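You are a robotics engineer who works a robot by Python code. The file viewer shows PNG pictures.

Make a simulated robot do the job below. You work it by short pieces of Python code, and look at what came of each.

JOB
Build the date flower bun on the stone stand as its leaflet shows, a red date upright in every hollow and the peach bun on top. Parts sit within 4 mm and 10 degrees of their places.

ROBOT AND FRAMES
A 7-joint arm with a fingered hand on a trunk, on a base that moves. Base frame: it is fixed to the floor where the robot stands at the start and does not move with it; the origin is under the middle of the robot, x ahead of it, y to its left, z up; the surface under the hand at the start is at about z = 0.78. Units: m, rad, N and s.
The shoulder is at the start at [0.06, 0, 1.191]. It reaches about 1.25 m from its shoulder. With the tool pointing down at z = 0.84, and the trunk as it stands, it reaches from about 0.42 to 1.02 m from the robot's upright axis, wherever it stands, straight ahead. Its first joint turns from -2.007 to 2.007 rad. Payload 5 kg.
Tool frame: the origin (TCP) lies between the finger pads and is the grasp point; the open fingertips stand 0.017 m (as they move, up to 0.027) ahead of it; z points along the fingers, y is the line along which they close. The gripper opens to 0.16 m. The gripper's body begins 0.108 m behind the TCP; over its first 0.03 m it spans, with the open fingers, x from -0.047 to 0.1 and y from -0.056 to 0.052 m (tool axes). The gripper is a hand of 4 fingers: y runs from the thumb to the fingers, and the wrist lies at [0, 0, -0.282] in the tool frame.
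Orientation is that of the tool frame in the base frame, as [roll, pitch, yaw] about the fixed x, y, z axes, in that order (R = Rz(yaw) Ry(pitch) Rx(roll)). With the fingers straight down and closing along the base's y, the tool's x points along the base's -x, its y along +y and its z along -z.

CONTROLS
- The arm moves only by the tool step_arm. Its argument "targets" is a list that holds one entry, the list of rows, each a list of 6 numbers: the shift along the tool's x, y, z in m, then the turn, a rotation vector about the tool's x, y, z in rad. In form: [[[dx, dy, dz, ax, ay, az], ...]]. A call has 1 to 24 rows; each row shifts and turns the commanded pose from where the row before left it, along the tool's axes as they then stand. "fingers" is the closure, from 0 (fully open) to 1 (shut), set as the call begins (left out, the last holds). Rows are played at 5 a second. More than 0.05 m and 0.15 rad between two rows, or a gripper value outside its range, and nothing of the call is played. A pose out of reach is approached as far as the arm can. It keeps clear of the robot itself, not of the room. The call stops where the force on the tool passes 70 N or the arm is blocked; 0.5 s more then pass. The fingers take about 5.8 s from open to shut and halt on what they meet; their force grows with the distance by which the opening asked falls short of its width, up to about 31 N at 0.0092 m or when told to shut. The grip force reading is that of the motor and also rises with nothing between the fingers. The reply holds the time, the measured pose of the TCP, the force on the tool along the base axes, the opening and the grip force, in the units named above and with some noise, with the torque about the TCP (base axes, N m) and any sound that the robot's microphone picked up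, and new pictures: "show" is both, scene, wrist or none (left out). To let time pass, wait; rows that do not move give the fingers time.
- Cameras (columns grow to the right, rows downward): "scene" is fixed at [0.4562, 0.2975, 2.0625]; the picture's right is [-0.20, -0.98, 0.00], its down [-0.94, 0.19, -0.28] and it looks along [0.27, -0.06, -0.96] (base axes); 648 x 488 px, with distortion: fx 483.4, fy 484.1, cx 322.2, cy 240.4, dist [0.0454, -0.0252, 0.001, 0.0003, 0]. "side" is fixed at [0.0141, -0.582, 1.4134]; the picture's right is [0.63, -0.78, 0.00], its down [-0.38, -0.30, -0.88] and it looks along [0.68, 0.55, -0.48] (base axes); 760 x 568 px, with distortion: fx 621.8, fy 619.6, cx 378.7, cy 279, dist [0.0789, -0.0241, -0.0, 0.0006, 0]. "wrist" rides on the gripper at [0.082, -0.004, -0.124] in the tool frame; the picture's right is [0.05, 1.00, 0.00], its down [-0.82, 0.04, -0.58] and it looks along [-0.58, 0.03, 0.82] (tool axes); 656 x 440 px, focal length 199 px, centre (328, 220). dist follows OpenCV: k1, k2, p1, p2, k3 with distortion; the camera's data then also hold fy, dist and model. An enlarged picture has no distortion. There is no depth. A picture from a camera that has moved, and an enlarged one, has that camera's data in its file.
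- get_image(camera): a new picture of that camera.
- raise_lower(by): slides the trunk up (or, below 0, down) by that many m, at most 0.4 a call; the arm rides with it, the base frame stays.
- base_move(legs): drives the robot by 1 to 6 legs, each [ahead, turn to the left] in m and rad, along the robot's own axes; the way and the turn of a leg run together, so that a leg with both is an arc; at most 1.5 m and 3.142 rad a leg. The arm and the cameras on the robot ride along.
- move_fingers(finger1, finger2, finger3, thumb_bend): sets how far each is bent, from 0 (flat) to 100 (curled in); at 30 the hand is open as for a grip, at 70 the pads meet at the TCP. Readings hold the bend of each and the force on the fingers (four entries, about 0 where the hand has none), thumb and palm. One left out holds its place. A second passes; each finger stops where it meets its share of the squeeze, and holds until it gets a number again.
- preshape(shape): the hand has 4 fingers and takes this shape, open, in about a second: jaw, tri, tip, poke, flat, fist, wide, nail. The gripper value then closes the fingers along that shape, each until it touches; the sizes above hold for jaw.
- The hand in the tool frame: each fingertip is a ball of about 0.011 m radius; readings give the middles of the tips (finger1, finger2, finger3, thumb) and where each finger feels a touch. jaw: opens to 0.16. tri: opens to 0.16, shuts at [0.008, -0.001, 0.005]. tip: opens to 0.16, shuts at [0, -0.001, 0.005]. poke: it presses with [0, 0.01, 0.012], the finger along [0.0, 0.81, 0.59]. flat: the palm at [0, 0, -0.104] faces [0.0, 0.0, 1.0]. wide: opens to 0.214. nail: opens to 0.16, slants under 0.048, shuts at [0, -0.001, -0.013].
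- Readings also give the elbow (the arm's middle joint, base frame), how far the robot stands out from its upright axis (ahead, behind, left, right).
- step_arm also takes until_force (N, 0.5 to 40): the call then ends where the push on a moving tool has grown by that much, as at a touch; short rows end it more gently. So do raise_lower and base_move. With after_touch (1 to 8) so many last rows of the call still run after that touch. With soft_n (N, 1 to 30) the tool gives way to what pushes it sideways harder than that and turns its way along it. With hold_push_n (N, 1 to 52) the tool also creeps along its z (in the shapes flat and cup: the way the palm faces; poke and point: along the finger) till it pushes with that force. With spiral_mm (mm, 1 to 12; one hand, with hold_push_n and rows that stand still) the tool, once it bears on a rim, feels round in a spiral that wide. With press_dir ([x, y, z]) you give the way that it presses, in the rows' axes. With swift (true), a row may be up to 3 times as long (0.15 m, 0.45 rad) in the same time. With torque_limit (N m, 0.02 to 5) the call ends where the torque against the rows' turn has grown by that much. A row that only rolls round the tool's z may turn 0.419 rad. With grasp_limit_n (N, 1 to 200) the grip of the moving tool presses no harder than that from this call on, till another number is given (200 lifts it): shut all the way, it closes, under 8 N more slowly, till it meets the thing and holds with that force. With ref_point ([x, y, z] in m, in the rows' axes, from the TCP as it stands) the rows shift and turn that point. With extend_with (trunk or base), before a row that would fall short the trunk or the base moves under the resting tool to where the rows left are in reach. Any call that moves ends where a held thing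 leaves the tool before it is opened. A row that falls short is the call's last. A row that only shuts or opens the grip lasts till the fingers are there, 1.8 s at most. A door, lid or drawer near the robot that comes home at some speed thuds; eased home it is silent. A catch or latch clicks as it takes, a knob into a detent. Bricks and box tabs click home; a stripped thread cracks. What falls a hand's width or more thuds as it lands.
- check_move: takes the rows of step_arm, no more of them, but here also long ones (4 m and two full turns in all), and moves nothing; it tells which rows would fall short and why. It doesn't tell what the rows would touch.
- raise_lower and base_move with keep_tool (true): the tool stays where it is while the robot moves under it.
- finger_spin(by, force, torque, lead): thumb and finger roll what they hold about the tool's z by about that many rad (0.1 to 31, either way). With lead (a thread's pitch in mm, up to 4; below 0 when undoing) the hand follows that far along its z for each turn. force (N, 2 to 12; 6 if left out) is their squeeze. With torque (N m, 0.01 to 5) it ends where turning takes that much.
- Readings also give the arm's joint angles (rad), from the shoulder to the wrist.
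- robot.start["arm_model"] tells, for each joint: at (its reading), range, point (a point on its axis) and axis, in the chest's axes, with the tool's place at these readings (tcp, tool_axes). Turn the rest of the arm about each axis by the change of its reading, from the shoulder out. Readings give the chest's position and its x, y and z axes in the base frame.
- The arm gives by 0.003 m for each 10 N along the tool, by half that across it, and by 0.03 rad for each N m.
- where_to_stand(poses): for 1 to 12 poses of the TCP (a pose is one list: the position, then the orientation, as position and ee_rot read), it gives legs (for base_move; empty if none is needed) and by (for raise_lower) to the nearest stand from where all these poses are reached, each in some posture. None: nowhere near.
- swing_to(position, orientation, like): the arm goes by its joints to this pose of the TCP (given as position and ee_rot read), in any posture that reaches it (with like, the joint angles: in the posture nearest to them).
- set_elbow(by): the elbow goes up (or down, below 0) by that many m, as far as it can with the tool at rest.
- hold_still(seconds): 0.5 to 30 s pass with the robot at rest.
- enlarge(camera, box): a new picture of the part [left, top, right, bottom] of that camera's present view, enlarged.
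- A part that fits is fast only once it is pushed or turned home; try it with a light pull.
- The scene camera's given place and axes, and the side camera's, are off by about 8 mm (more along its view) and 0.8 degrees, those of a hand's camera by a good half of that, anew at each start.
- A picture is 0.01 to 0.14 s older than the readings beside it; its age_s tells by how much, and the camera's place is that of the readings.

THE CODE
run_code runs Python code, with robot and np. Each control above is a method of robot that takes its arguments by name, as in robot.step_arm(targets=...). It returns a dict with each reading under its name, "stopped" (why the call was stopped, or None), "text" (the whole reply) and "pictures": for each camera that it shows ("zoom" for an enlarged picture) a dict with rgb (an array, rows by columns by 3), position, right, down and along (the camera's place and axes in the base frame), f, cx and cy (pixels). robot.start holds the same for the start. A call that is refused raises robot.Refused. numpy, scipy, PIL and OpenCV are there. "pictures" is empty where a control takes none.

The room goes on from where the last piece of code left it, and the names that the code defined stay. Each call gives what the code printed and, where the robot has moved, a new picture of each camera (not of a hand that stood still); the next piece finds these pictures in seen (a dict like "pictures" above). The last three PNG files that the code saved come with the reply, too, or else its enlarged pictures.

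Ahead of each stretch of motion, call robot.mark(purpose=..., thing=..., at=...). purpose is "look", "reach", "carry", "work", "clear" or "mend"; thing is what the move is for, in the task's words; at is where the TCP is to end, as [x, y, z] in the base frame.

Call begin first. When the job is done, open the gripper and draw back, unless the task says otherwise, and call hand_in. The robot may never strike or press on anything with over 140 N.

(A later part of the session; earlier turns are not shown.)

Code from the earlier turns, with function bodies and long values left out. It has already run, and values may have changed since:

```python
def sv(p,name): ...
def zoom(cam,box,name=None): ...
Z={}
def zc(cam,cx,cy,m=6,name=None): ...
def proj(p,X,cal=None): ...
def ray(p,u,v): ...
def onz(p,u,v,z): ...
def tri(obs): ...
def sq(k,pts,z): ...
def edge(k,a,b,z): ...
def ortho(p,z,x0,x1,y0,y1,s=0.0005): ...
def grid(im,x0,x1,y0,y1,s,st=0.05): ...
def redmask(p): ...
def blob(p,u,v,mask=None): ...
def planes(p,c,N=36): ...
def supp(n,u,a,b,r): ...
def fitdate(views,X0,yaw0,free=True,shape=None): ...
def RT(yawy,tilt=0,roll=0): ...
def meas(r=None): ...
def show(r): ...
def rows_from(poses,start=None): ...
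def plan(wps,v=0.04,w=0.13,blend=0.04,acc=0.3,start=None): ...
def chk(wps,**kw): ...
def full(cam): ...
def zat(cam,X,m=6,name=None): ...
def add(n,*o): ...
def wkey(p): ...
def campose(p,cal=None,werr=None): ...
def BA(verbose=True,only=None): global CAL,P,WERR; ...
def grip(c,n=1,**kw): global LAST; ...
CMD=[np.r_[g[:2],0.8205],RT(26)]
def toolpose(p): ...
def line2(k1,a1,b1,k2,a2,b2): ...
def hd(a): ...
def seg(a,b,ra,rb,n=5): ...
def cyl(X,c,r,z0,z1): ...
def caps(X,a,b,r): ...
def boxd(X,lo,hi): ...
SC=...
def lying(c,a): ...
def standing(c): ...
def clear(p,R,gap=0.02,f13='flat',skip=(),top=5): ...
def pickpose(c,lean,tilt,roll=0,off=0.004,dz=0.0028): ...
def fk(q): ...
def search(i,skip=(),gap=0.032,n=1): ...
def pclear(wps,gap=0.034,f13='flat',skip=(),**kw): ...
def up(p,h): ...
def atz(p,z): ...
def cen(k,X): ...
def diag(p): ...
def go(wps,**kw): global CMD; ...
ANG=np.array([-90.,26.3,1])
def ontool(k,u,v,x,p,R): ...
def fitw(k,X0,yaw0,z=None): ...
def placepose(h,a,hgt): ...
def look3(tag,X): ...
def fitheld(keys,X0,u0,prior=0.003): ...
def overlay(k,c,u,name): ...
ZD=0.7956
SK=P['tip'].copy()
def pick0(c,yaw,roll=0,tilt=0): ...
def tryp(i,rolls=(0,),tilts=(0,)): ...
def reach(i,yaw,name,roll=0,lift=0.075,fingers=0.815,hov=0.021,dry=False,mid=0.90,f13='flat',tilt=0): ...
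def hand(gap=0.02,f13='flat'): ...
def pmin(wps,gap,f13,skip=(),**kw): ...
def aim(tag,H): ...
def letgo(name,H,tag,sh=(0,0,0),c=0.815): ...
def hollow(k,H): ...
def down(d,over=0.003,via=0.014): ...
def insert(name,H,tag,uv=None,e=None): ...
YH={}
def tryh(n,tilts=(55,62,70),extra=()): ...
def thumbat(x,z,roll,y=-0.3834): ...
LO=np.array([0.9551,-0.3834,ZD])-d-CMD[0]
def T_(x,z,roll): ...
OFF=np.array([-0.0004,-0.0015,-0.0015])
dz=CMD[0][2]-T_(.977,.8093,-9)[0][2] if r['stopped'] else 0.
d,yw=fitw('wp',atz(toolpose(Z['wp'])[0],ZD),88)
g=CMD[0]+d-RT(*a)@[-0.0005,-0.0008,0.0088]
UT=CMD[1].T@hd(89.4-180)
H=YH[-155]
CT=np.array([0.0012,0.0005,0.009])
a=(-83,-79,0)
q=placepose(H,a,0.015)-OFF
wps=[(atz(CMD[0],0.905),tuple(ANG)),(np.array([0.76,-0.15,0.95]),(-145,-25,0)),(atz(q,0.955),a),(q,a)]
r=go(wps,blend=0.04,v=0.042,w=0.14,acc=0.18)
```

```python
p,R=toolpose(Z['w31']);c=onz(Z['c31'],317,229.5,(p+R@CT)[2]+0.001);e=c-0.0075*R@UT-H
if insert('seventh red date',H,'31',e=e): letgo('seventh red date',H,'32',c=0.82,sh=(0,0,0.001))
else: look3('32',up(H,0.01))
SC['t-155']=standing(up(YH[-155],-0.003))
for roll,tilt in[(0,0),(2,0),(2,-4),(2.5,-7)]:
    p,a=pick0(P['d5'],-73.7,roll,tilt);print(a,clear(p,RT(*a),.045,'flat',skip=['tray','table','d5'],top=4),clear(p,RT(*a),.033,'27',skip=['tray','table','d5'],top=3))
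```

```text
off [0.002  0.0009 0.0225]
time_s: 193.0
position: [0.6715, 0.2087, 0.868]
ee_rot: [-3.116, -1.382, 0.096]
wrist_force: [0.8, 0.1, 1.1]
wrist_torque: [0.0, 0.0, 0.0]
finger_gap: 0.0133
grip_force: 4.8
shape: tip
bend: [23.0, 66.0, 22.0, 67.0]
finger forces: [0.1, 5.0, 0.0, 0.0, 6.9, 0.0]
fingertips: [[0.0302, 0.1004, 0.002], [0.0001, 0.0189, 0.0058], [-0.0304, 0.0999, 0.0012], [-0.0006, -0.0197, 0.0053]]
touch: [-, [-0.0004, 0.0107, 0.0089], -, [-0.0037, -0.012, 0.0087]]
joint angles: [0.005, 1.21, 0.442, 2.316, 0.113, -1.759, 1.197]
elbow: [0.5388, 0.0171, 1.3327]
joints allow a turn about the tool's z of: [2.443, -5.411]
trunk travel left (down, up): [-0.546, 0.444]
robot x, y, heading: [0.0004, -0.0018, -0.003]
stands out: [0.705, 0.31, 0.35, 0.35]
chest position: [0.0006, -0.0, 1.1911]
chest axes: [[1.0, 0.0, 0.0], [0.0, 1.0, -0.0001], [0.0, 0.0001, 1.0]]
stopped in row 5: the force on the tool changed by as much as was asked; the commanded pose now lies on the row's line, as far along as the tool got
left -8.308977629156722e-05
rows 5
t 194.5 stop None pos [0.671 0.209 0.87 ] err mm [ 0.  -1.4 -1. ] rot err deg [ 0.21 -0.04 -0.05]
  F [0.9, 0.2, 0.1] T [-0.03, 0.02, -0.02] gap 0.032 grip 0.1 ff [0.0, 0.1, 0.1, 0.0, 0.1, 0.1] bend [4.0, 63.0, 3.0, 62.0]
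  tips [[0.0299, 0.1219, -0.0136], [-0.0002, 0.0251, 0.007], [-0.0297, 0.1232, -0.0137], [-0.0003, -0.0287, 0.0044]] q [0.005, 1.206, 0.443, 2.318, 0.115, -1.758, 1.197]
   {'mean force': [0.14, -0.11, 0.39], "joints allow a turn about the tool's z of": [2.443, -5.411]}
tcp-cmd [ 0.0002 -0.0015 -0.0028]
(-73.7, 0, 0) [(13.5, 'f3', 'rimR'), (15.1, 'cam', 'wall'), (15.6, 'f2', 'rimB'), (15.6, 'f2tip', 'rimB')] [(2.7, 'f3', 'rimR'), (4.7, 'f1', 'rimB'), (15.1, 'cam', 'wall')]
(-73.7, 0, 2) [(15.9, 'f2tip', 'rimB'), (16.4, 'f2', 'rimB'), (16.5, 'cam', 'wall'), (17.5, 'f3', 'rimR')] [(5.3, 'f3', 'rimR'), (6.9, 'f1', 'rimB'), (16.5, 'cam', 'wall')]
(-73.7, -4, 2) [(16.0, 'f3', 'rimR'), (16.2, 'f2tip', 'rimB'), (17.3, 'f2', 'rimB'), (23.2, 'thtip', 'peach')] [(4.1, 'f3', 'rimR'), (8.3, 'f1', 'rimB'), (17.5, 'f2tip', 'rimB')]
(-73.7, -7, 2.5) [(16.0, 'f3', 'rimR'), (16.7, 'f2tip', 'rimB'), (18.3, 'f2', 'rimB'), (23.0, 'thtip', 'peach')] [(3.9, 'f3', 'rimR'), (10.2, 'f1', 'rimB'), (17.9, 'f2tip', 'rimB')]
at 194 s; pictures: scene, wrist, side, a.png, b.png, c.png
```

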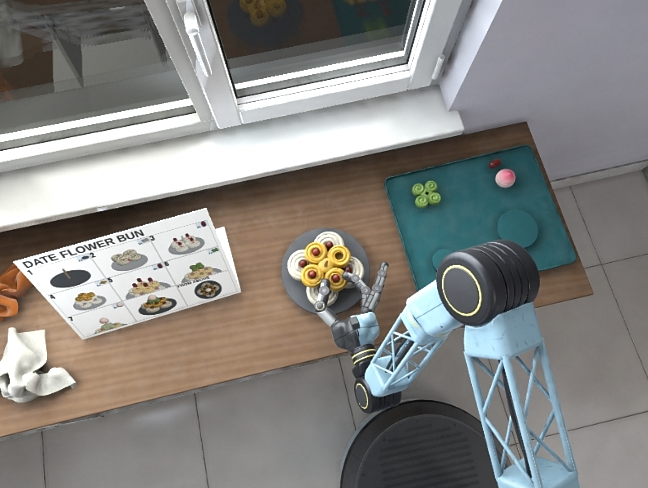

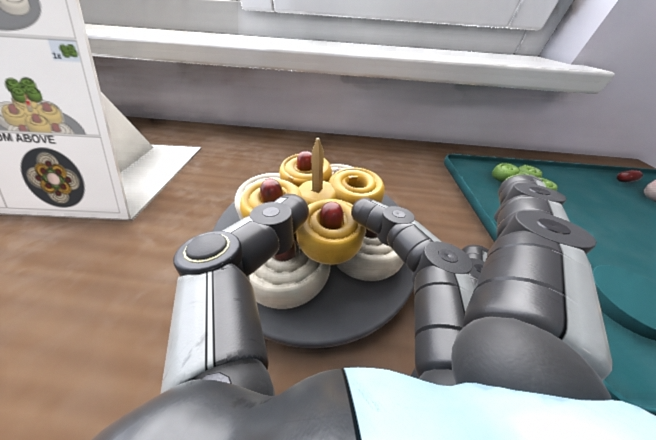

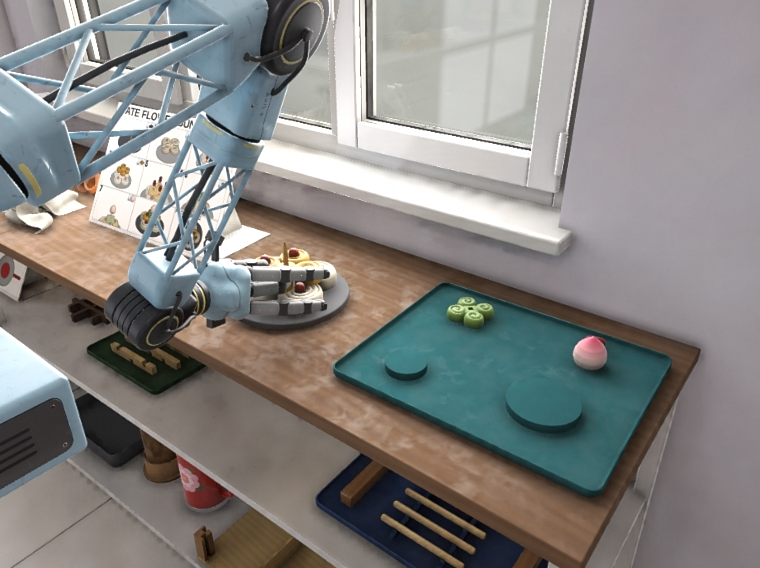

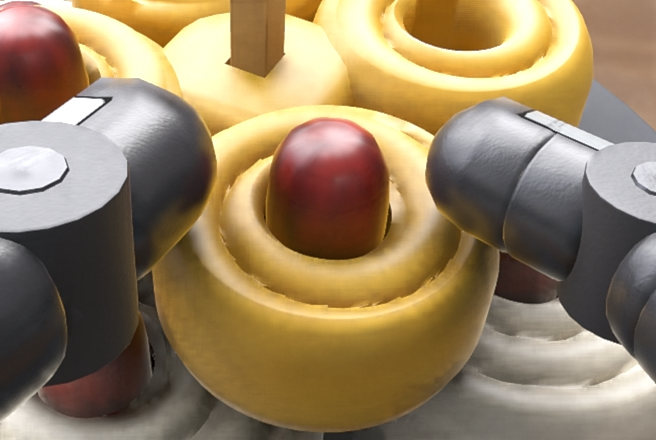

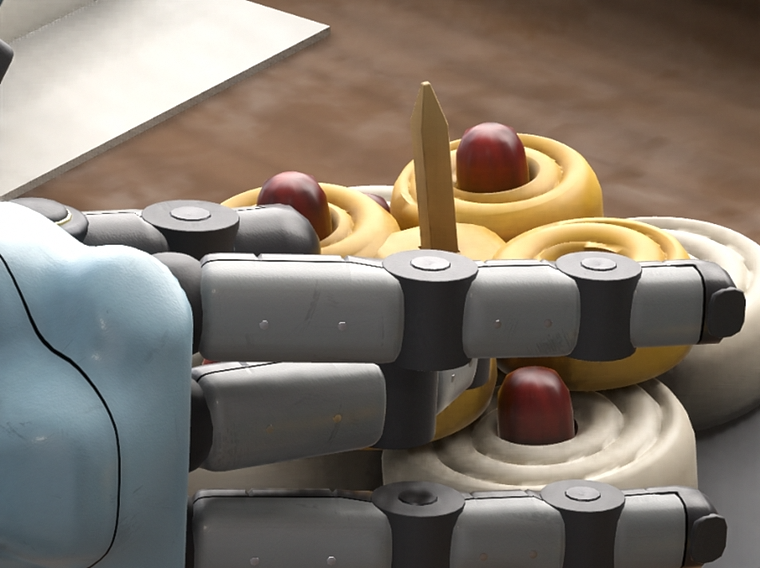

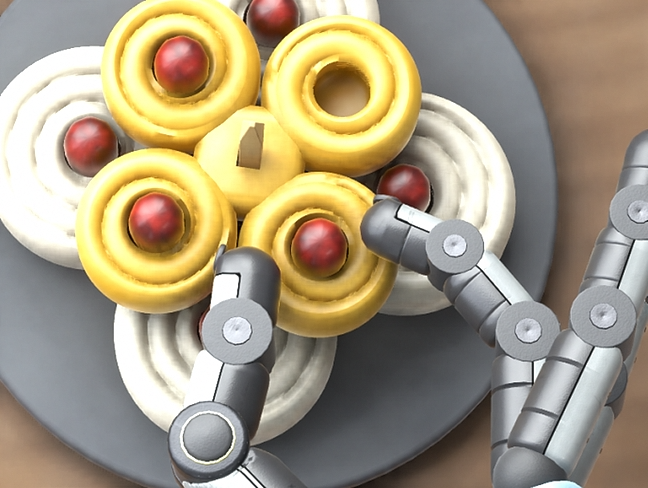

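```python
p5,a5=pick0(P['d5'],-73.7,1.5,-2)
SL=[(up(pick0(np.array([0.937,-0.345,ZD]),-85,1.5,-2)[0],.004),(-85,-2,1.5)),(up(pick0(np.array([0.925,-0.372,ZD]),-103,1.5,-2)[0],.004),(-103,-2,1.5)),(up(pick0(np.array([0.902,-0.384,ZD]),-122,1.5,-2)[0],.002),(-122,-2,1.5))]
pmin(SL,.033,'27',skip=['tray','table','d5'],start=(up(p5,.003),RT(*a5),np.array(a5)),blend=.02)
print(clear(SL[-1][0],RT(*SL[-1][1]),.045,'flat',skip=['tray','table','d5']))
p,a=pick0(np.array([0.902,-0.384,ZD]),-32,1,0);print(clear(p,RT(*a),.03,'flat',skip=['tray','table','d5']),clear(p,RT(*a),.017,'27',skip=['tray','table','d5']))
pmin([(up(p,.026),a)],.045,'flat',skip=['tray','table','d5'],start=(up(SL[-1][0],.026),RT(*SL[-1][1]),np.array(SL[-1][1])))
hv=up(p5,0.022)-OFF
wps=[(atz(CMD[0],0.96),tuple(ANG)),(np.array([0.73,0.0,0.96]),(-80,-48,0)),(np.array([0.87,-0.31,0.915]),(-74,-5,1)),(atz(hv,0.89),a5),(hv,a5)]
m=pmin(wps,.045,'flat',blend=0.04,skip=['white','yel2']);chk(wps+[(p5,a5)]+SL+[(up(p,.026),a),(p,a)])
```

```text
[(8.6, 'f3', 'rimR'), (8.9, 'f2', 'rimR'), (11.0, 'f2tip', 'rimR'), (11.8, 'f1', 'rimR'), (13.3, 'cam', 'wall'), (14.3, 'th', 'peach')]
[(6.6, 'f2', 'rimR'), (6.7, 'f2tip', 'rimR'), (13.8, 'th', 'peach'), (15.4, 'thtip', 'peach'), (36.1, 'thtip', 'rimB')]
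[(7.0, 'th', 'peach'), (11.2, 'thtip', 'peach'), (12.2, 'f1', 'wall'), (15.1, 'f2', 'rimR'), (18.1, 'f2tip', 'rimR')] [(9.1, 'th', 'peach'), (14.8, 'thtip', 'peach'), (17.4, 'f1', 'rimB'), (17.5, 'f2', 'rimR'), (21.7, 'f2tip', 'rimR')]
[(0.1, 'thtip', 'peach'), (3.1, 'th', 'peach'), (12.2, 'f1', 'wall'), (23.1, 'f2tip', 'rimR'), (28.6, 'f2', 'rimR'), (40.5, 'f2', 'rimB')]
[(14.8, 'f2tip', 'd5'), (18.6, 'thtip', 'd5'), (20.4, 'cam', 'wall'), (23.3, 'thtip', 'tray'), (24.0, 'f2tip', 'tray'), (25.0, 'f2tip', 'rimB')]
39 every row is in reach
fingertips at the last pose, as now bent (base frame): [[1.023, -0.425, 0.819], [0.925, -0.399, 0.798], [0.992, -0.476, 0.819], [0.879, -0.37, 0.799]]
at 194 s; pictures: scene, wrist, side
```

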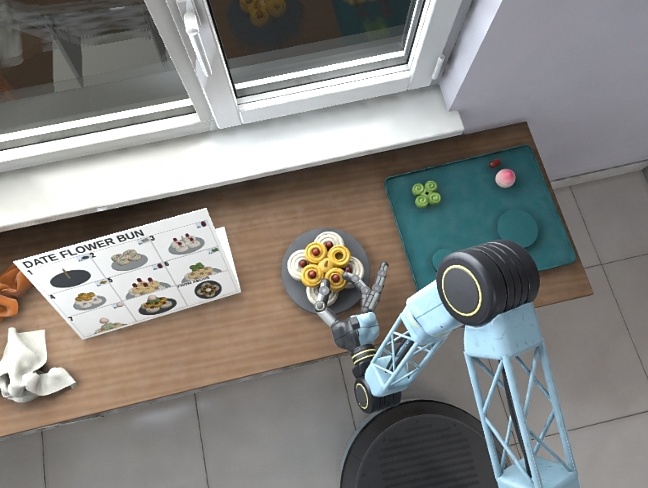

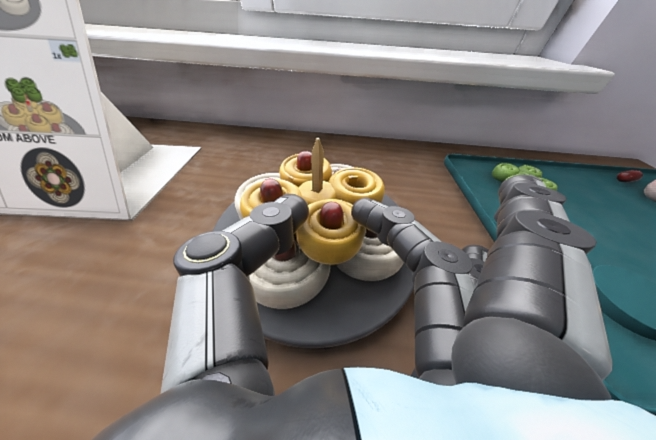

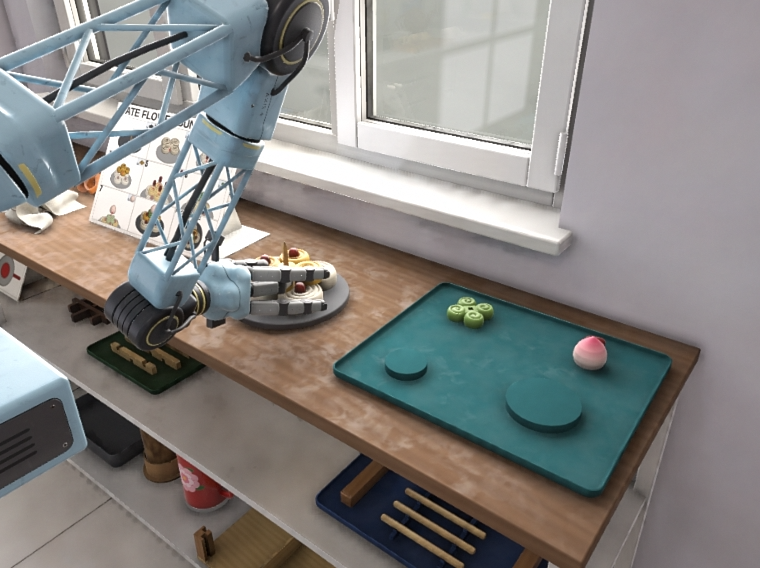

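```python
robot.mark(purpose='reach',thing='eighth red date',at=p5.tolist())
go(wps,blend=0.04,fingers=0.72,acc=0.25,v=0.046,w=0.14)
Z['wp']=zc('wrist',332,205,3.2,'a.png')
d,yw=fitw('wp',P['d5'],106)
Z['cY2']=zat('scene',atz(SK,.85),7,'c.png')
for k in(-65,): print(k,hollow('cY2',YH[k])-hollow('cY',YH[k]))
```

```text
rows 20
t 199.1 stop None pos [ 0.9344 -0.305   0.8285] err mm [ 1.9  2.  -1. ] rot err deg [ 0.39 -0.19  0.1 ]
  F [1.0, 0.5, 0.1] T [-0.01, 0.0, 0.0] gap 0.0453 grip 0.1 ff [0.0, 0.0, 0.1, 0.0, 0.0, 0.0] bend [2.0, 59.0, 3.0, 59.0]
  tips [[0.0302, 0.1252, -0.0155], [-0.0001, 0.0327, 0.0061], [-0.0299, 0.1219, -0.0132], [0.0, -0.0345, 0.0044]] q [0.435, 1.285, 0.258, 0.806, -0.283, 1.03, 1.063]
   {"joints allow a turn about the tool's z of": [2.094, -4.363]}
wp [ 0.93   -0.308   0.7956] yaw 104.8 grow 0.03 rms 0.20
  from tcp [-0.004  -0.0018 -0.0327] tool [-0.0057 -0.0002  0.0325] tcp-cmd [ 0.0015  0.0008 -0.0012]
-65 [0. 0. 0.]
at 199 s; pictures: scene, wrist, side, a.png, c.png
```

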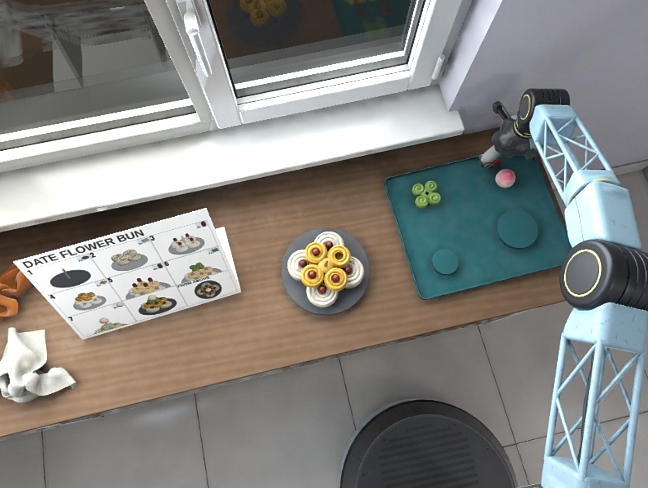

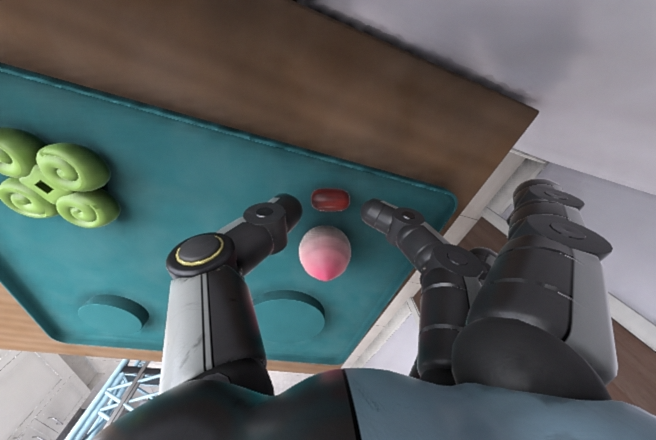

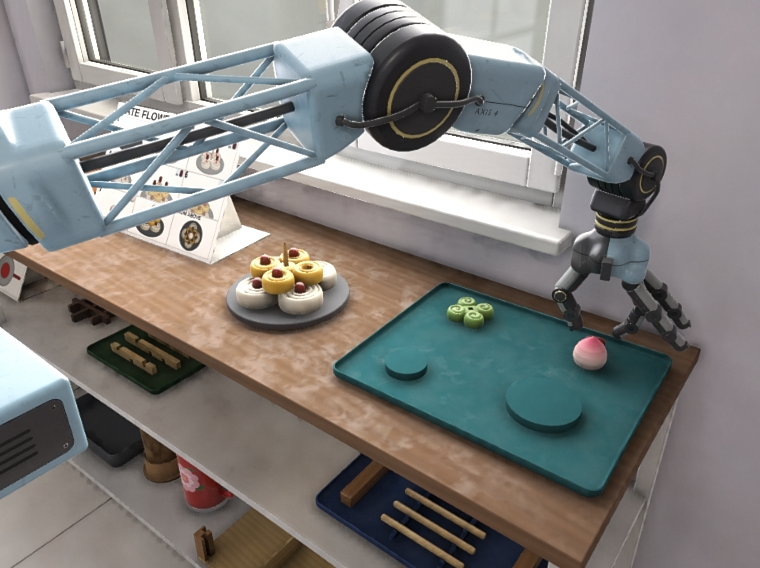

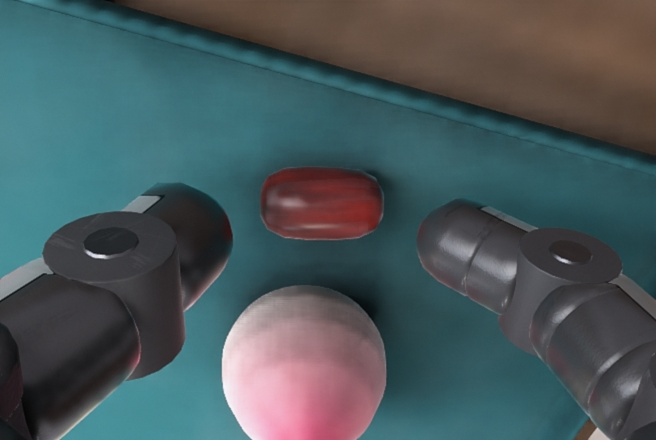

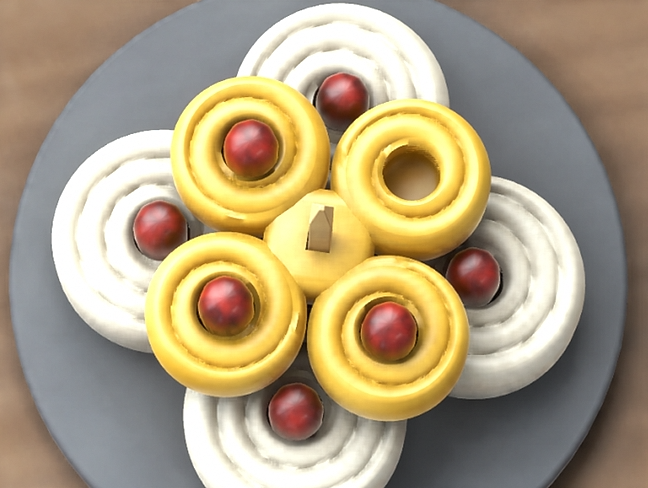

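```python
ok=down(d-0.0008*CMD[1][:,0],via=0.016)
Z['wp']=zc('wrist',332,210,5,'a.png');d,yw=fitw('wp',P['d5'],106)
p,R=toolpose(Z['wp']);o,dd=ray(Z['wp'],*proj(Z['wp'],p+d));o=R.T@(o-p);dd=R.T@dd;ct=o+dd*(0.0093-o[2])/dd[2];print('date in tool',ct)
if abs(ct[0])<0.0015:
    r=grip(0.86,grasp_limit_n=4,hold_push_n=3)
    Z['wg']=zc('wrist',332,210,5,'b.png')
```

```text
time_s: 201.1
position: [0.9301, -0.31, 0.8045]
ee_rot: [3.119, -0.043, 0.286]
wrist_force: [-0.3, -0.4, 1.1]
wrist_torque: [0.05, 0.01, 0.0]
finger_gap: 0.0457
grip_force: 0.0
shape: tip
bend: [2.0, 59.0, 3.0, 58.0]
finger forces: [0.1, 0.1, 0.0, 0.1, 1.4, 0.0]
fingertips: [[0.0302, 0.1252, -0.0155], [-0.0001, 0.0327, 0.0061], [-0.0299, 0.1219, -0.0132], [0.0, -0.0345, 0.0044]]
touch: [-, -, -, [-0.0075, -0.0391, 0.0185]]
joint angles: [0.44, 1.309, 0.253, 0.806, -0.281, 1.004, 1.056]
elbow: [0.5105, -0.1999, 1.2777]
joints allow a turn about the tool's z of: [2.269, -4.363]
trunk travel left (down, up): [-0.546, 0.444]
robot x, y, heading: [0.0004, -0.0018, -0.003]
stands out: [1.027, 0.31, 0.35, 0.454]
chest position: [-0.0001, -0.0004, 1.1917]
chest axes: [[1.0, 0.0, -0.0001], [0.0, 1.0, 0.0001], [0.0001, -0.0001, 1.0]]
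stopped in row 7: the force on the tool changed by as much as was asked; the commanded pose now lies on the row's line, as far along as the tool got
left to go [ 0.   0.  -3.4]
wp [ 0.9317 -0.3057  0.7956] yaw 104.8 grow -0.14 rms 0.16
  from tcp [ 0.0013  0.0031 -0.0082] tool [ 0.0017 -0.0028  0.0082] tcp-cmd [ 0.002   0.0007 -0.0022]
date in tool [ 0.001  -0.0027  0.0093]
t 202.4 stop None pos [ 0.93   -0.3098  0.8048] err mm [ 1.6 -0.4 -1.2] rot err deg [ 0.42 -0.3  -0.01]
  F [-0.5, 0.6, 1.1] T [0.08, 0.0, -0.04] gap 0.0299 grip 4.1 ff [0.1, 3.7, 0.0, 0.0, 5.6, 0.0] bend [10.0, 63.0, 9.0, 62.0]
  tips [[0.0302, 0.1156, -0.0069], [0.0002, 0.0243, 0.0053], [-0.0293, 0.1163, -0.0072], [-0.0002, -0.029, 0.0039]] q [0.44, 1.309, 0.253, 0.806, -0.281, 1.004, 1.056]
   {'touch': [None, [0.0, 0.0154, 0.006], None, [-0.0026, -0.0226, 0.0085]], "joints allow a turn about the tool's z of": [2.269, -4.363]}
at 202 s; pictures: scene, wrist, side, a.png, b.png
```

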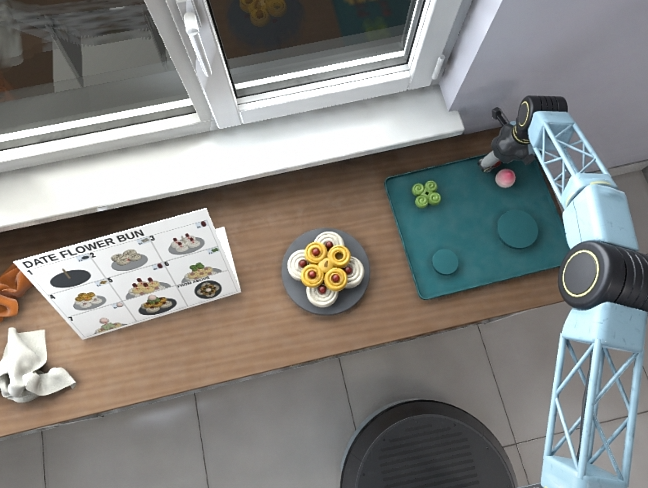

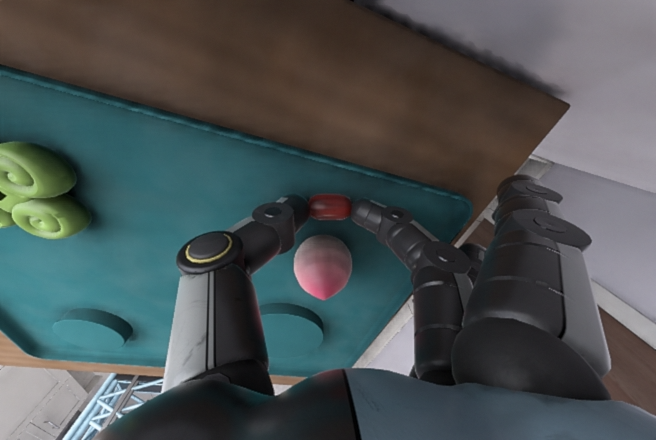

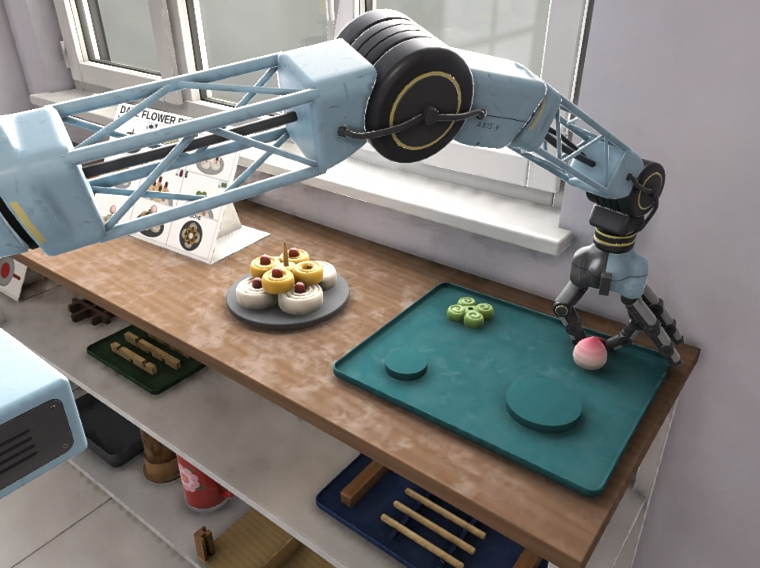

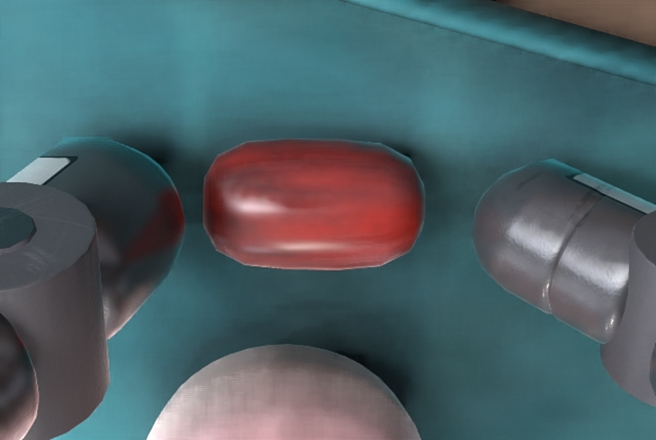

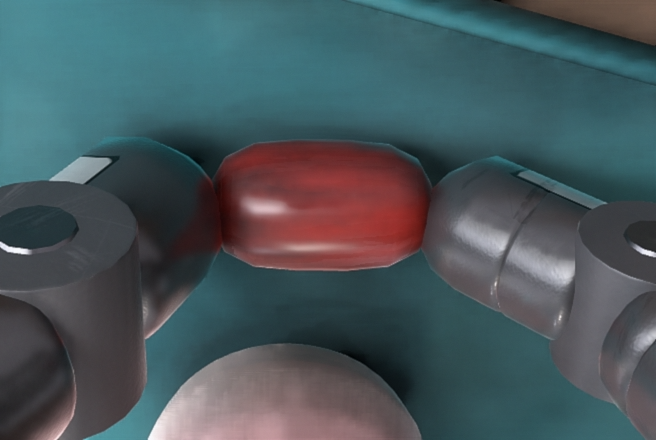

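```python
LO=np.array([0.0015,0,-0.0015])
def S_(x,y,yaw,h):
    p,a=pick0(np.array([x,y,ZD]),yaw,1.5,-2);return up(p,h)-LO,a
robot.mark(purpose='carry',thing='eighth red date, out from behind the peach bun',at=S_(.904,-.386,-120,0)[0].tolist())
r=go([(up(CMD[0],.007),tuple(ANG)),S_(.936,-.345,-85,.007),S_(.925,-.373,-103,.007),S_(.904,-.386,-120,.006)],v=0.013,w=0.1,blend=0.015,acc=0.35)
if not r['stopped']:
    r=go([S_(.904,-.386,-120,-.001)],v=0.004,acc=1,until_force=2)
    grip(0.725)
Z['wp']=zc('wrist',332,210,3.2,'a.png');d,yw=fitw('wp',atz(toolpose(Z['wp'])[0],ZD),60)
```

```text
rows 12
t 205.2 stop None pos [ 0.9048 -0.388   0.8124] err mm [ 2.5 -1.2 -1.1] rot err deg [ 0.19 -0.31  0.34]
  F [-0.1, 0.9, 0.3] T [0.01, -0.03, 0.04] gap 0.0295 grip 4.0 ff [0.0, 4.1, 0.0, 0.0, 4.2, 0.0] bend [19.0, 63.0, 13.0, 62.0]
  tips [[0.0294, 0.1051, 0.0007], [0.0002, 0.0243, 0.0053], [-0.0306, 0.1102, -0.0031], [-0.0002, -0.029, 0.0039]] q [0.456, 1.316, 0.094, 0.754, -0.134, 1.04, 1.723]
   {'touch': [None, [-0.0004, 0.0157, 0.006], None, [0.0001, -0.0179, 0.0056]], "joints allow a turn about the tool's z of": [1.396, -5.061]}
rows 2
t 206.1 stop None pos [ 0.9057 -0.3876  0.8048] err mm [ 3.4 -0.8 -1.7] rot err deg [ 0.22 -0.27 -0.18]
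  F [-0.7, -0.1, 1.8] T [0.06, -0.01, -0.01] gap 0.0295 grip 4.1 ff [0.1, 4.3, 0.1, 0.1, 5.6, 0.0] bend [19.0, 63.0, 13.0, 62.0]
  tips [[0.0294, 0.1051, 0.0007], [0.0002, 0.0243, 0.0053], [-0.0306, 0.1102, -0.0031], [-0.0002, -0.029, 0.0039]] q [0.456, 1.326, 0.093, 0.747, -0.133, 1.038, 1.728]
   {'touch': [None, [-0.0002, 0.0163, 0.0062], None, [-0.0022, -0.0212, 0.0084]], "joints allow a turn about the tool's z of": [1.396, -5.061]}
t 207.8 stop None pos [ 0.9058 -0.3874  0.8048] err mm [ 3.5 -0.6 -1.7] rot err deg [ 0.22 -0.27 -0.18]
  F [0.8, -0.5, 0.8] T [0.02, -0.03, 0.02] gap 0.0463 grip 4.0 ff [0.1, 0.3, 0.0, 0.0, 0.5, 0.1] bend [2.0, 59.0, 2.0, 57.0]
  tips [[0.0296, 0.1247, -0.0141], [-0.0012, 0.0315, 0.0064], [-0.0298, 0.1216, -0.0134], [0.0001, -0.039, 0.0036]] q [0.454, 1.326, 0.093, 0.747, -0.133, 1.038, 1.728]
   {'mean force': [-0.22, -0.19, 0.89], 'touch': [None, None, None, [-0.008, -0.0436, 0.0194]], "joints allow a turn about the tool's z of": [1.396, -5.061]}
wp [ 0.9061 -0.3876  0.7956] yaw 60.6 grow -0.14 rms 0.18
  from tcp [ 0.0014 -0.0005 -0.0095] tool [ 0.001  -0.0005  0.0095] tcp-cmd [ 0.0025 -0.0004 -0.0015]
at 208 s; pictures: scene, wrist, side, a.png
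```

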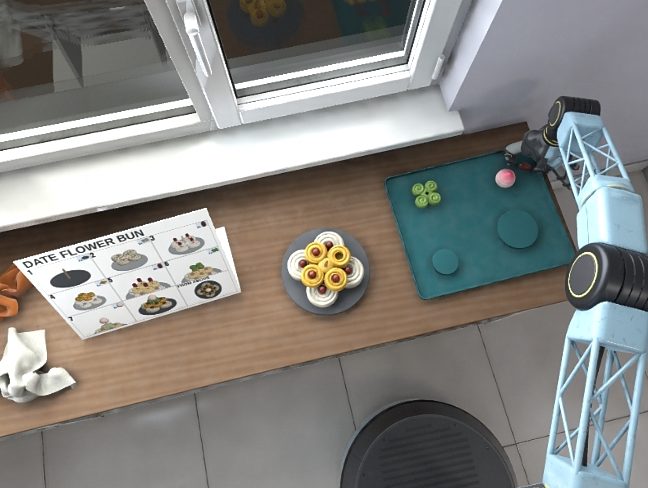

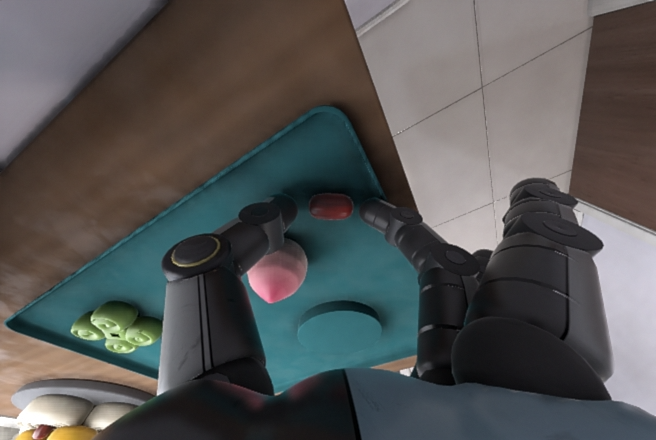

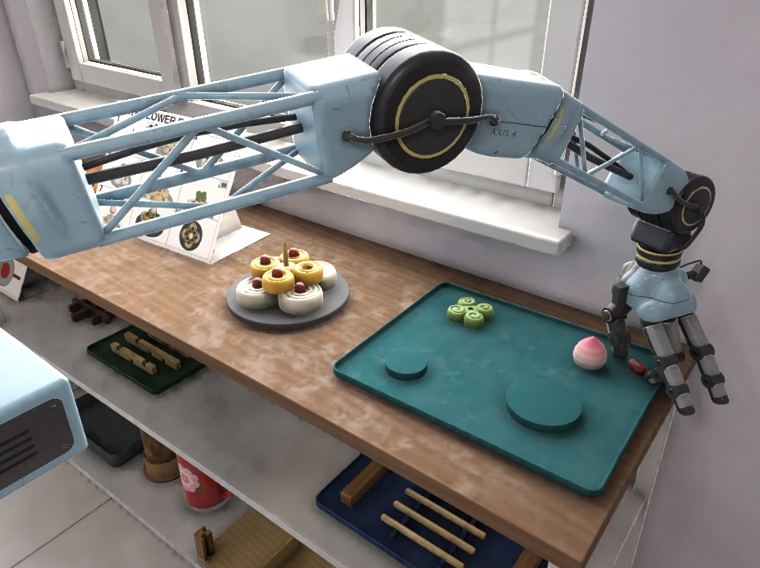

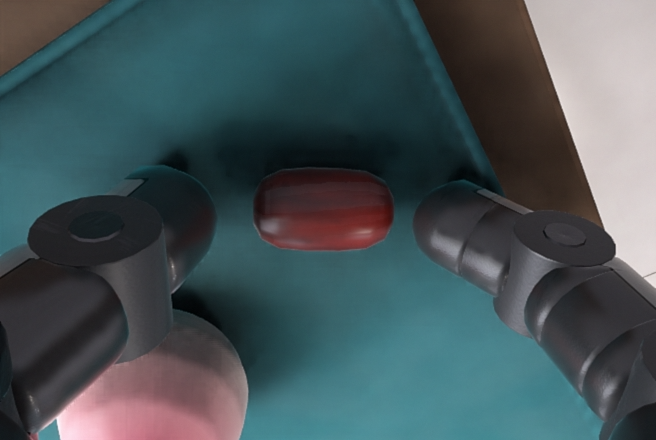

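```python
c5=np.array([0.9061,-0.3876,ZD]);SC['d5']=lying(c5,60.6);LO=np.array([0.0025,-0.0005,-0.0015])
p,a=pick0(c5,-30,1.5,0);hv=p+[-0.004,-0.003,0.026]
wps=[(up(CMD[0]+LO,0.034),tuple(ANG)),(p+[0.002,-0.014,0.04],(-70,0,1.5)),(hv,a)]
m=pmin(wps,.04,'flat',blend=0.008,skip=['tray','table'],start=(CMD[0]+LO,CMD[1],ANG));print(clear(p,RT(*a),.029,'flat',skip=['tray','table','d5']))
if m>7:
    robot.mark(purpose='reach',thing='eighth red date',at=p.tolist())
    go([(q-LO,b) for q,b in wps],blend=0.008,fingers=0.82,acc=0.6,v=0.022,w=0.14)
    Z['wp']=zc('wrist',332,205,3.2,'a.png');d,yw=fitw('wp',c5,60)
```

```text
[(11.0, 'f1', 'wall'), (18.5, 'thtip', 'peach'), (19.0, 'f2tip', 'd5'), (20.6, 'th', 'peach'), (21.3, 'thtip', 'd5'), (23.9, 'f2tip', 'rimR')]
[(7.0, 'f1', 'wall'), (11.0, 'th', 'peach'), (13.3, 'f2', 'rimR'), (15.5, 'f2tip', 'rimR'), (15.9, 'thtip', 'peach')]
time_s: 208.5
position: [0.9048, -0.3881, 0.8183]
ee_rot: [3.12, -0.037, -0.516]
wrist_force: [-0.2, 0.0, -0.8]
wrist_torque: [0.05, 0.0, 0.01]
finger_gap: 0.0339
grip_force: 0.1
shape: tip
bend: [2.0, 63.0, 2.0, 60.0]
finger forces: [0.1, 0.0, 0.0, 0.0, 0.1, 0.1]
fingertips: [[0.0296, 0.1247, -0.0141], [0.0001, 0.0252, 0.0073], [-0.0298, 0.1234, -0.0131], [-0.0006, -0.0336, 0.0027]]
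joint angles: [0.457, 1.307, 0.093, 0.757, -0.131, 1.047, 1.717]
elbow: [0.5006, -0.2177, 1.2791]
joints allow a turn about the tool's z of: [1.396, -4.887]
trunk travel left (down, up): [-0.546, 0.444]
robot x, y, heading: [0.0004, -0.0018, -0.003]
stands out: [1.002, 0.31, 0.35, 0.529]
chest position: [0.0002, -0.0005, 1.1916]
chest axes: [[1.0, 0.0, -0.0004], [0.0, 1.0, 0.0002], [0.0004, -0.0002, 1.0]]
stopped in row 2: the held thing left the tool; the commanded pose is now the measured one
wp [ 0.906  -0.3878  0.7956] yaw 61.1 grow -0.41 rms 0.38
  from tcp [ 0.0025  0.0004 -0.022 ] tool [ 0.0011 -0.0021  0.022 ] tcp-cmd [-0.0013 -0.0002 -0.0007]
at 209 s; pictures: scene, wrist, side, a.png
```

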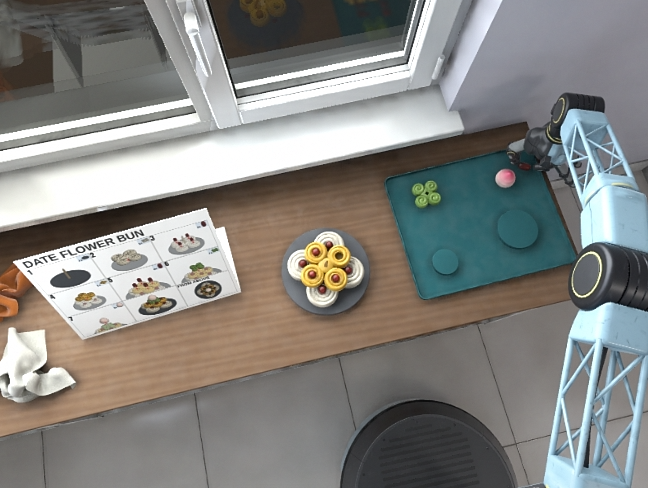

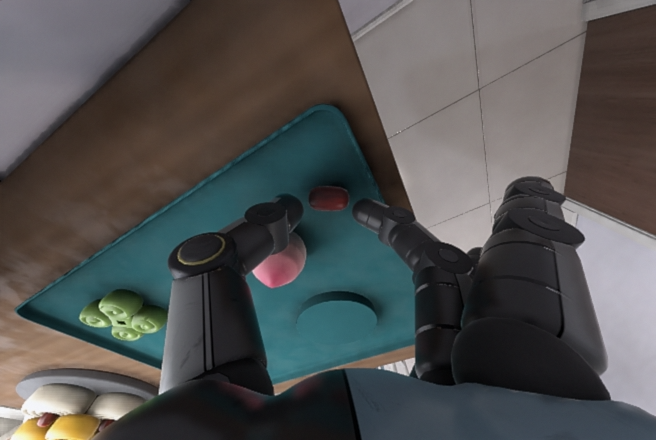

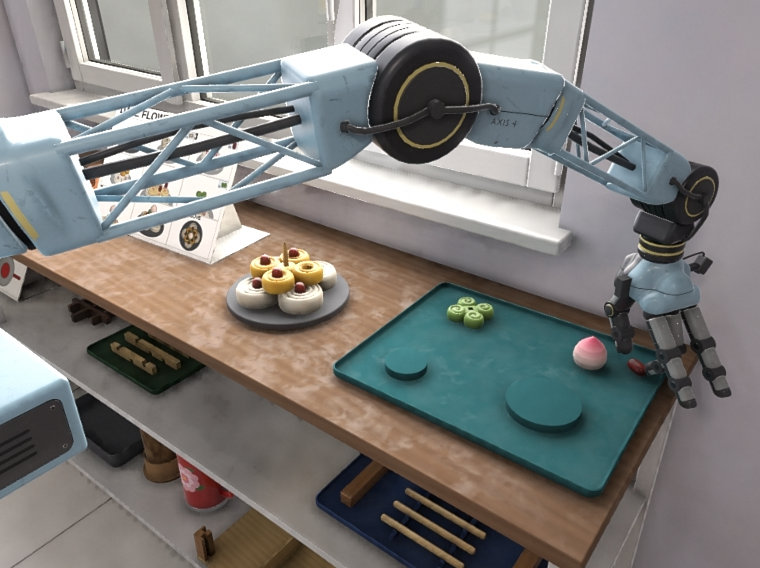

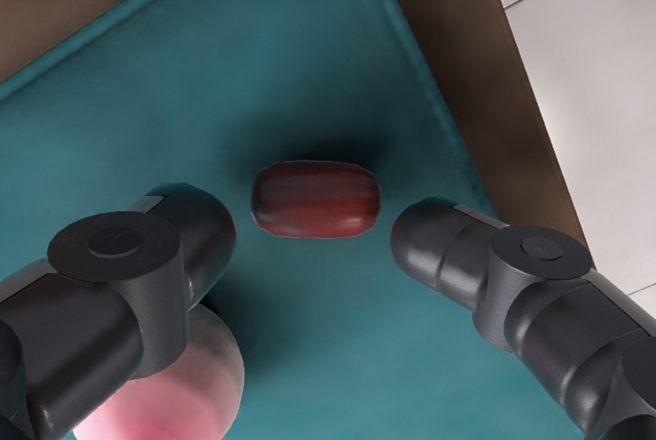

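```python
ANG=np.array([-120.,-2,1.5])
print(CMD[0], np.round(CMD[1],3), np.round(RT(*ANG),3))
print({k:v for k,v in SC.items()})
```

```text
[ 0.9048 -0.3881  0.8183] [[ 0.869 -0.494  0.022]
 [-0.493 -0.869 -0.037]
 [ 0.037  0.022 -0.999]] [[ 0.866 -0.5    0.017]
 [-0.499 -0.866 -0.04 ]
 [ 0.035  0.026 -0.999]]
{'table': <function <lambda> at 0x7f99545ee980>, 'tray': <function <lambda> at 0x7f99545eeac0>, 'rimB': <function <lambda> at 0x7f99545ed120>, 'rimR': <function <lambda> at 0x7f99545ee2a0>, 'rimL': <function <lambda> at 0x7f99545ee5c0>, 'ped': <function <lambda> at 0x7f99545eeb60>, 'wall': <function <lambda> at 0x7f99542ce020>, 'sill': <function <lambda> at 0x7f995430d300>, 'peach': <function <lambda> at 0x7f9954296b60>, 'green': <function <lambda> at 0x7f99545edd00>, 'stand': <function <lambda> at 0x7f99545edc60>, 'skewer': <function <lambda> at 0x7f99545ede40>, 'white': <function <lambda> at 0x7f99542954e0>, 'leaf': <function <lambda> at 0x7f99545ee160>, 'd5': <function lying.<locals>.<lambda> at 0x7f99545edf80>, 'u162': <function standing.<locals>.<lambda> at 0x7f99542958a0>, 'u72': <function standing.<locals>.<lambda> at 0x7f995430f2e0>, 'u-18': <function standing.<locals>.<lambda> at 0x7f99542cdf80>, 'u-108': <function standing.<locals>.<lambda> at 0x7f99542972e0>, 'yel2': <function <lambda> at 0x7f995430c180>, 'ped2': <function <lambda> at 0x7f995430c220>, 'lean': <function <lambda> at 0x7f99545ecae0>, 't25': <function standing.<locals>.<lambda> at 0x7f99542cc860>, 't115': <function standing.<locals>.<lambda> at 0x7f99542cf560>, 't-155': <function standing.<locals>.<lambda> at 0x7f995430dee0>}
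at 209 s; pictures: none, as the robot has not moved
```

```python
p,a=pick0(c5,-30,1.5,0); hv=p+[-0.004,-0.003,0.026]
W=[(atz(CMD[0],0.84),tuple(ANG)),(p+[0.002,-0.014,0.04],(-70,0,1.5)),(hv,a)]
print(p,a,W)
pmin(W,0.034,'flat',skip=('lean',),blend=0.008)
chk(W,blend=0.008)
print(clear(p,RT(*a),0.034,'flat',skip=('lean',)))
```

```text
[ 0.907  -0.3875  0.8058] (-30, 0, 1.5) [(array([ 0.9048, -0.3881,  0.84  ]), (np.float64(-120.0), np.float64(-2.0), np.float64(1.5))), (array([ 0.909 , -0.4015,  0.8458]), (-70, 0, 1.5)), (array([ 0.903 , -0.3905,  0.8318]), (-30, 0, 1.5))]
[(11.0, 'f1', 'wall'), (17.1, 'f2tip', 'd5'), (20.4, 'thtip', 'peach'), (21.6, 'thtip', 'd5'), (22.0, 'th', 'peach'), (24.9, 'f2tip', 'rimR')]
15 every row is in reach
fingertips at the last pose, as now bent (base frame): [[1.025, -0.426, 0.849], [0.924, -0.403, 0.825], [0.994, -0.478, 0.848], [0.874, -0.374, 0.827]]
[(-0.1, 'thtip', 'tray'), (0.4, 'f2tip', 'tray'), (6.7, 'f2tip', 'd5'), (6.9, 'thtip', 'table'), (7.0, 'f1', 'wall')]
at 209 s; pictures: scene, wrist, side
```

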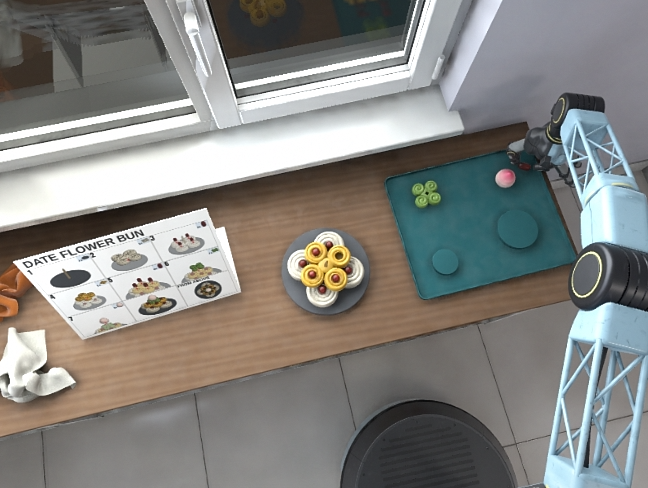

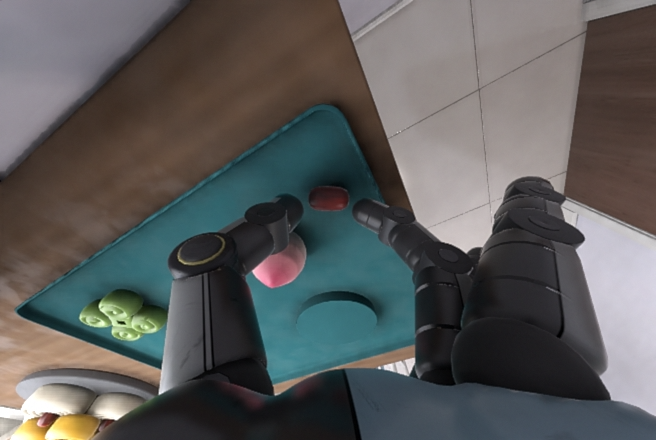

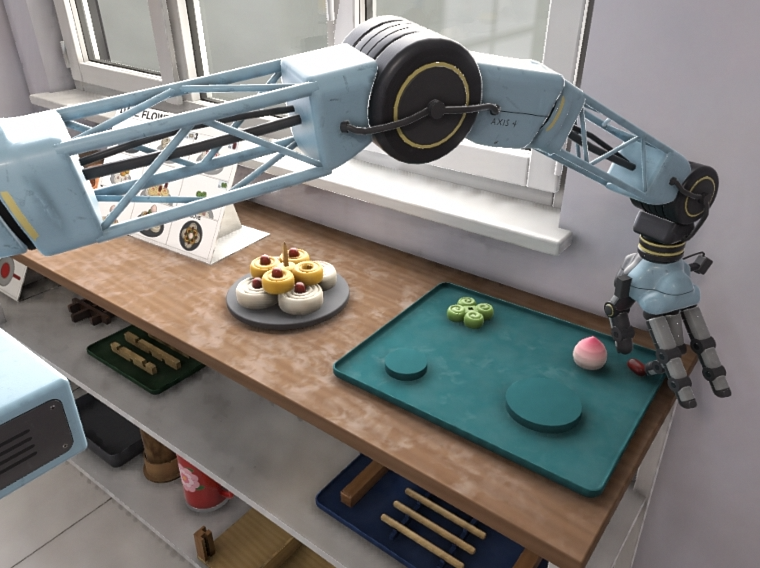

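```python
robot.mark(purpose='reach',thing='eighth red date',at=p.tolist())
r=go(W,v=0.02,w=0.13,blend=0.008,acc=0.35)
Z['wp']=zc('wrist',332,205,3.2); d,yw=fitw('wp',c5,60)
```

```text
rows 15
t 212.0 stop None pos [ 0.9023 -0.3911  0.8309] err mm [-0.7 -0.6 -0.9] rot err deg [-0.07 -0.12 -0.13]
  F [-0.2, -0.5, -0.4] T [0.0, 0.01, 0.01] gap 0.0292 grip 0.0 ff [0.0, 0.1, 0.0, 0.0, 0.1, 0.1] bend [1.0, 63.0, 2.0, 63.0]
  tips [[0.0296, 0.1247, -0.0141], [0.0001, 0.0254, 0.0061], [-0.0298, 0.1234, -0.0131], [0.0, -0.0273, 0.0043]] q [0.555, 1.316, 0.347, 0.75, -0.38, 1.093, 0.234]
   {"joints allow a turn about the tool's z of": [2.967, -3.316]}
wp [ 0.9066 -0.3864  0.7956] yaw 60.4 grow 0.00 rms 0.16
  from tcp [ 0.004   0.0045 -0.0347] tool [0.0058 0.0003 0.0347] tcp-cmd [-0.0005 -0.0003 -0.0015]
at 212 s; pictures: scene, wrist, side, 460_zoom.png
```

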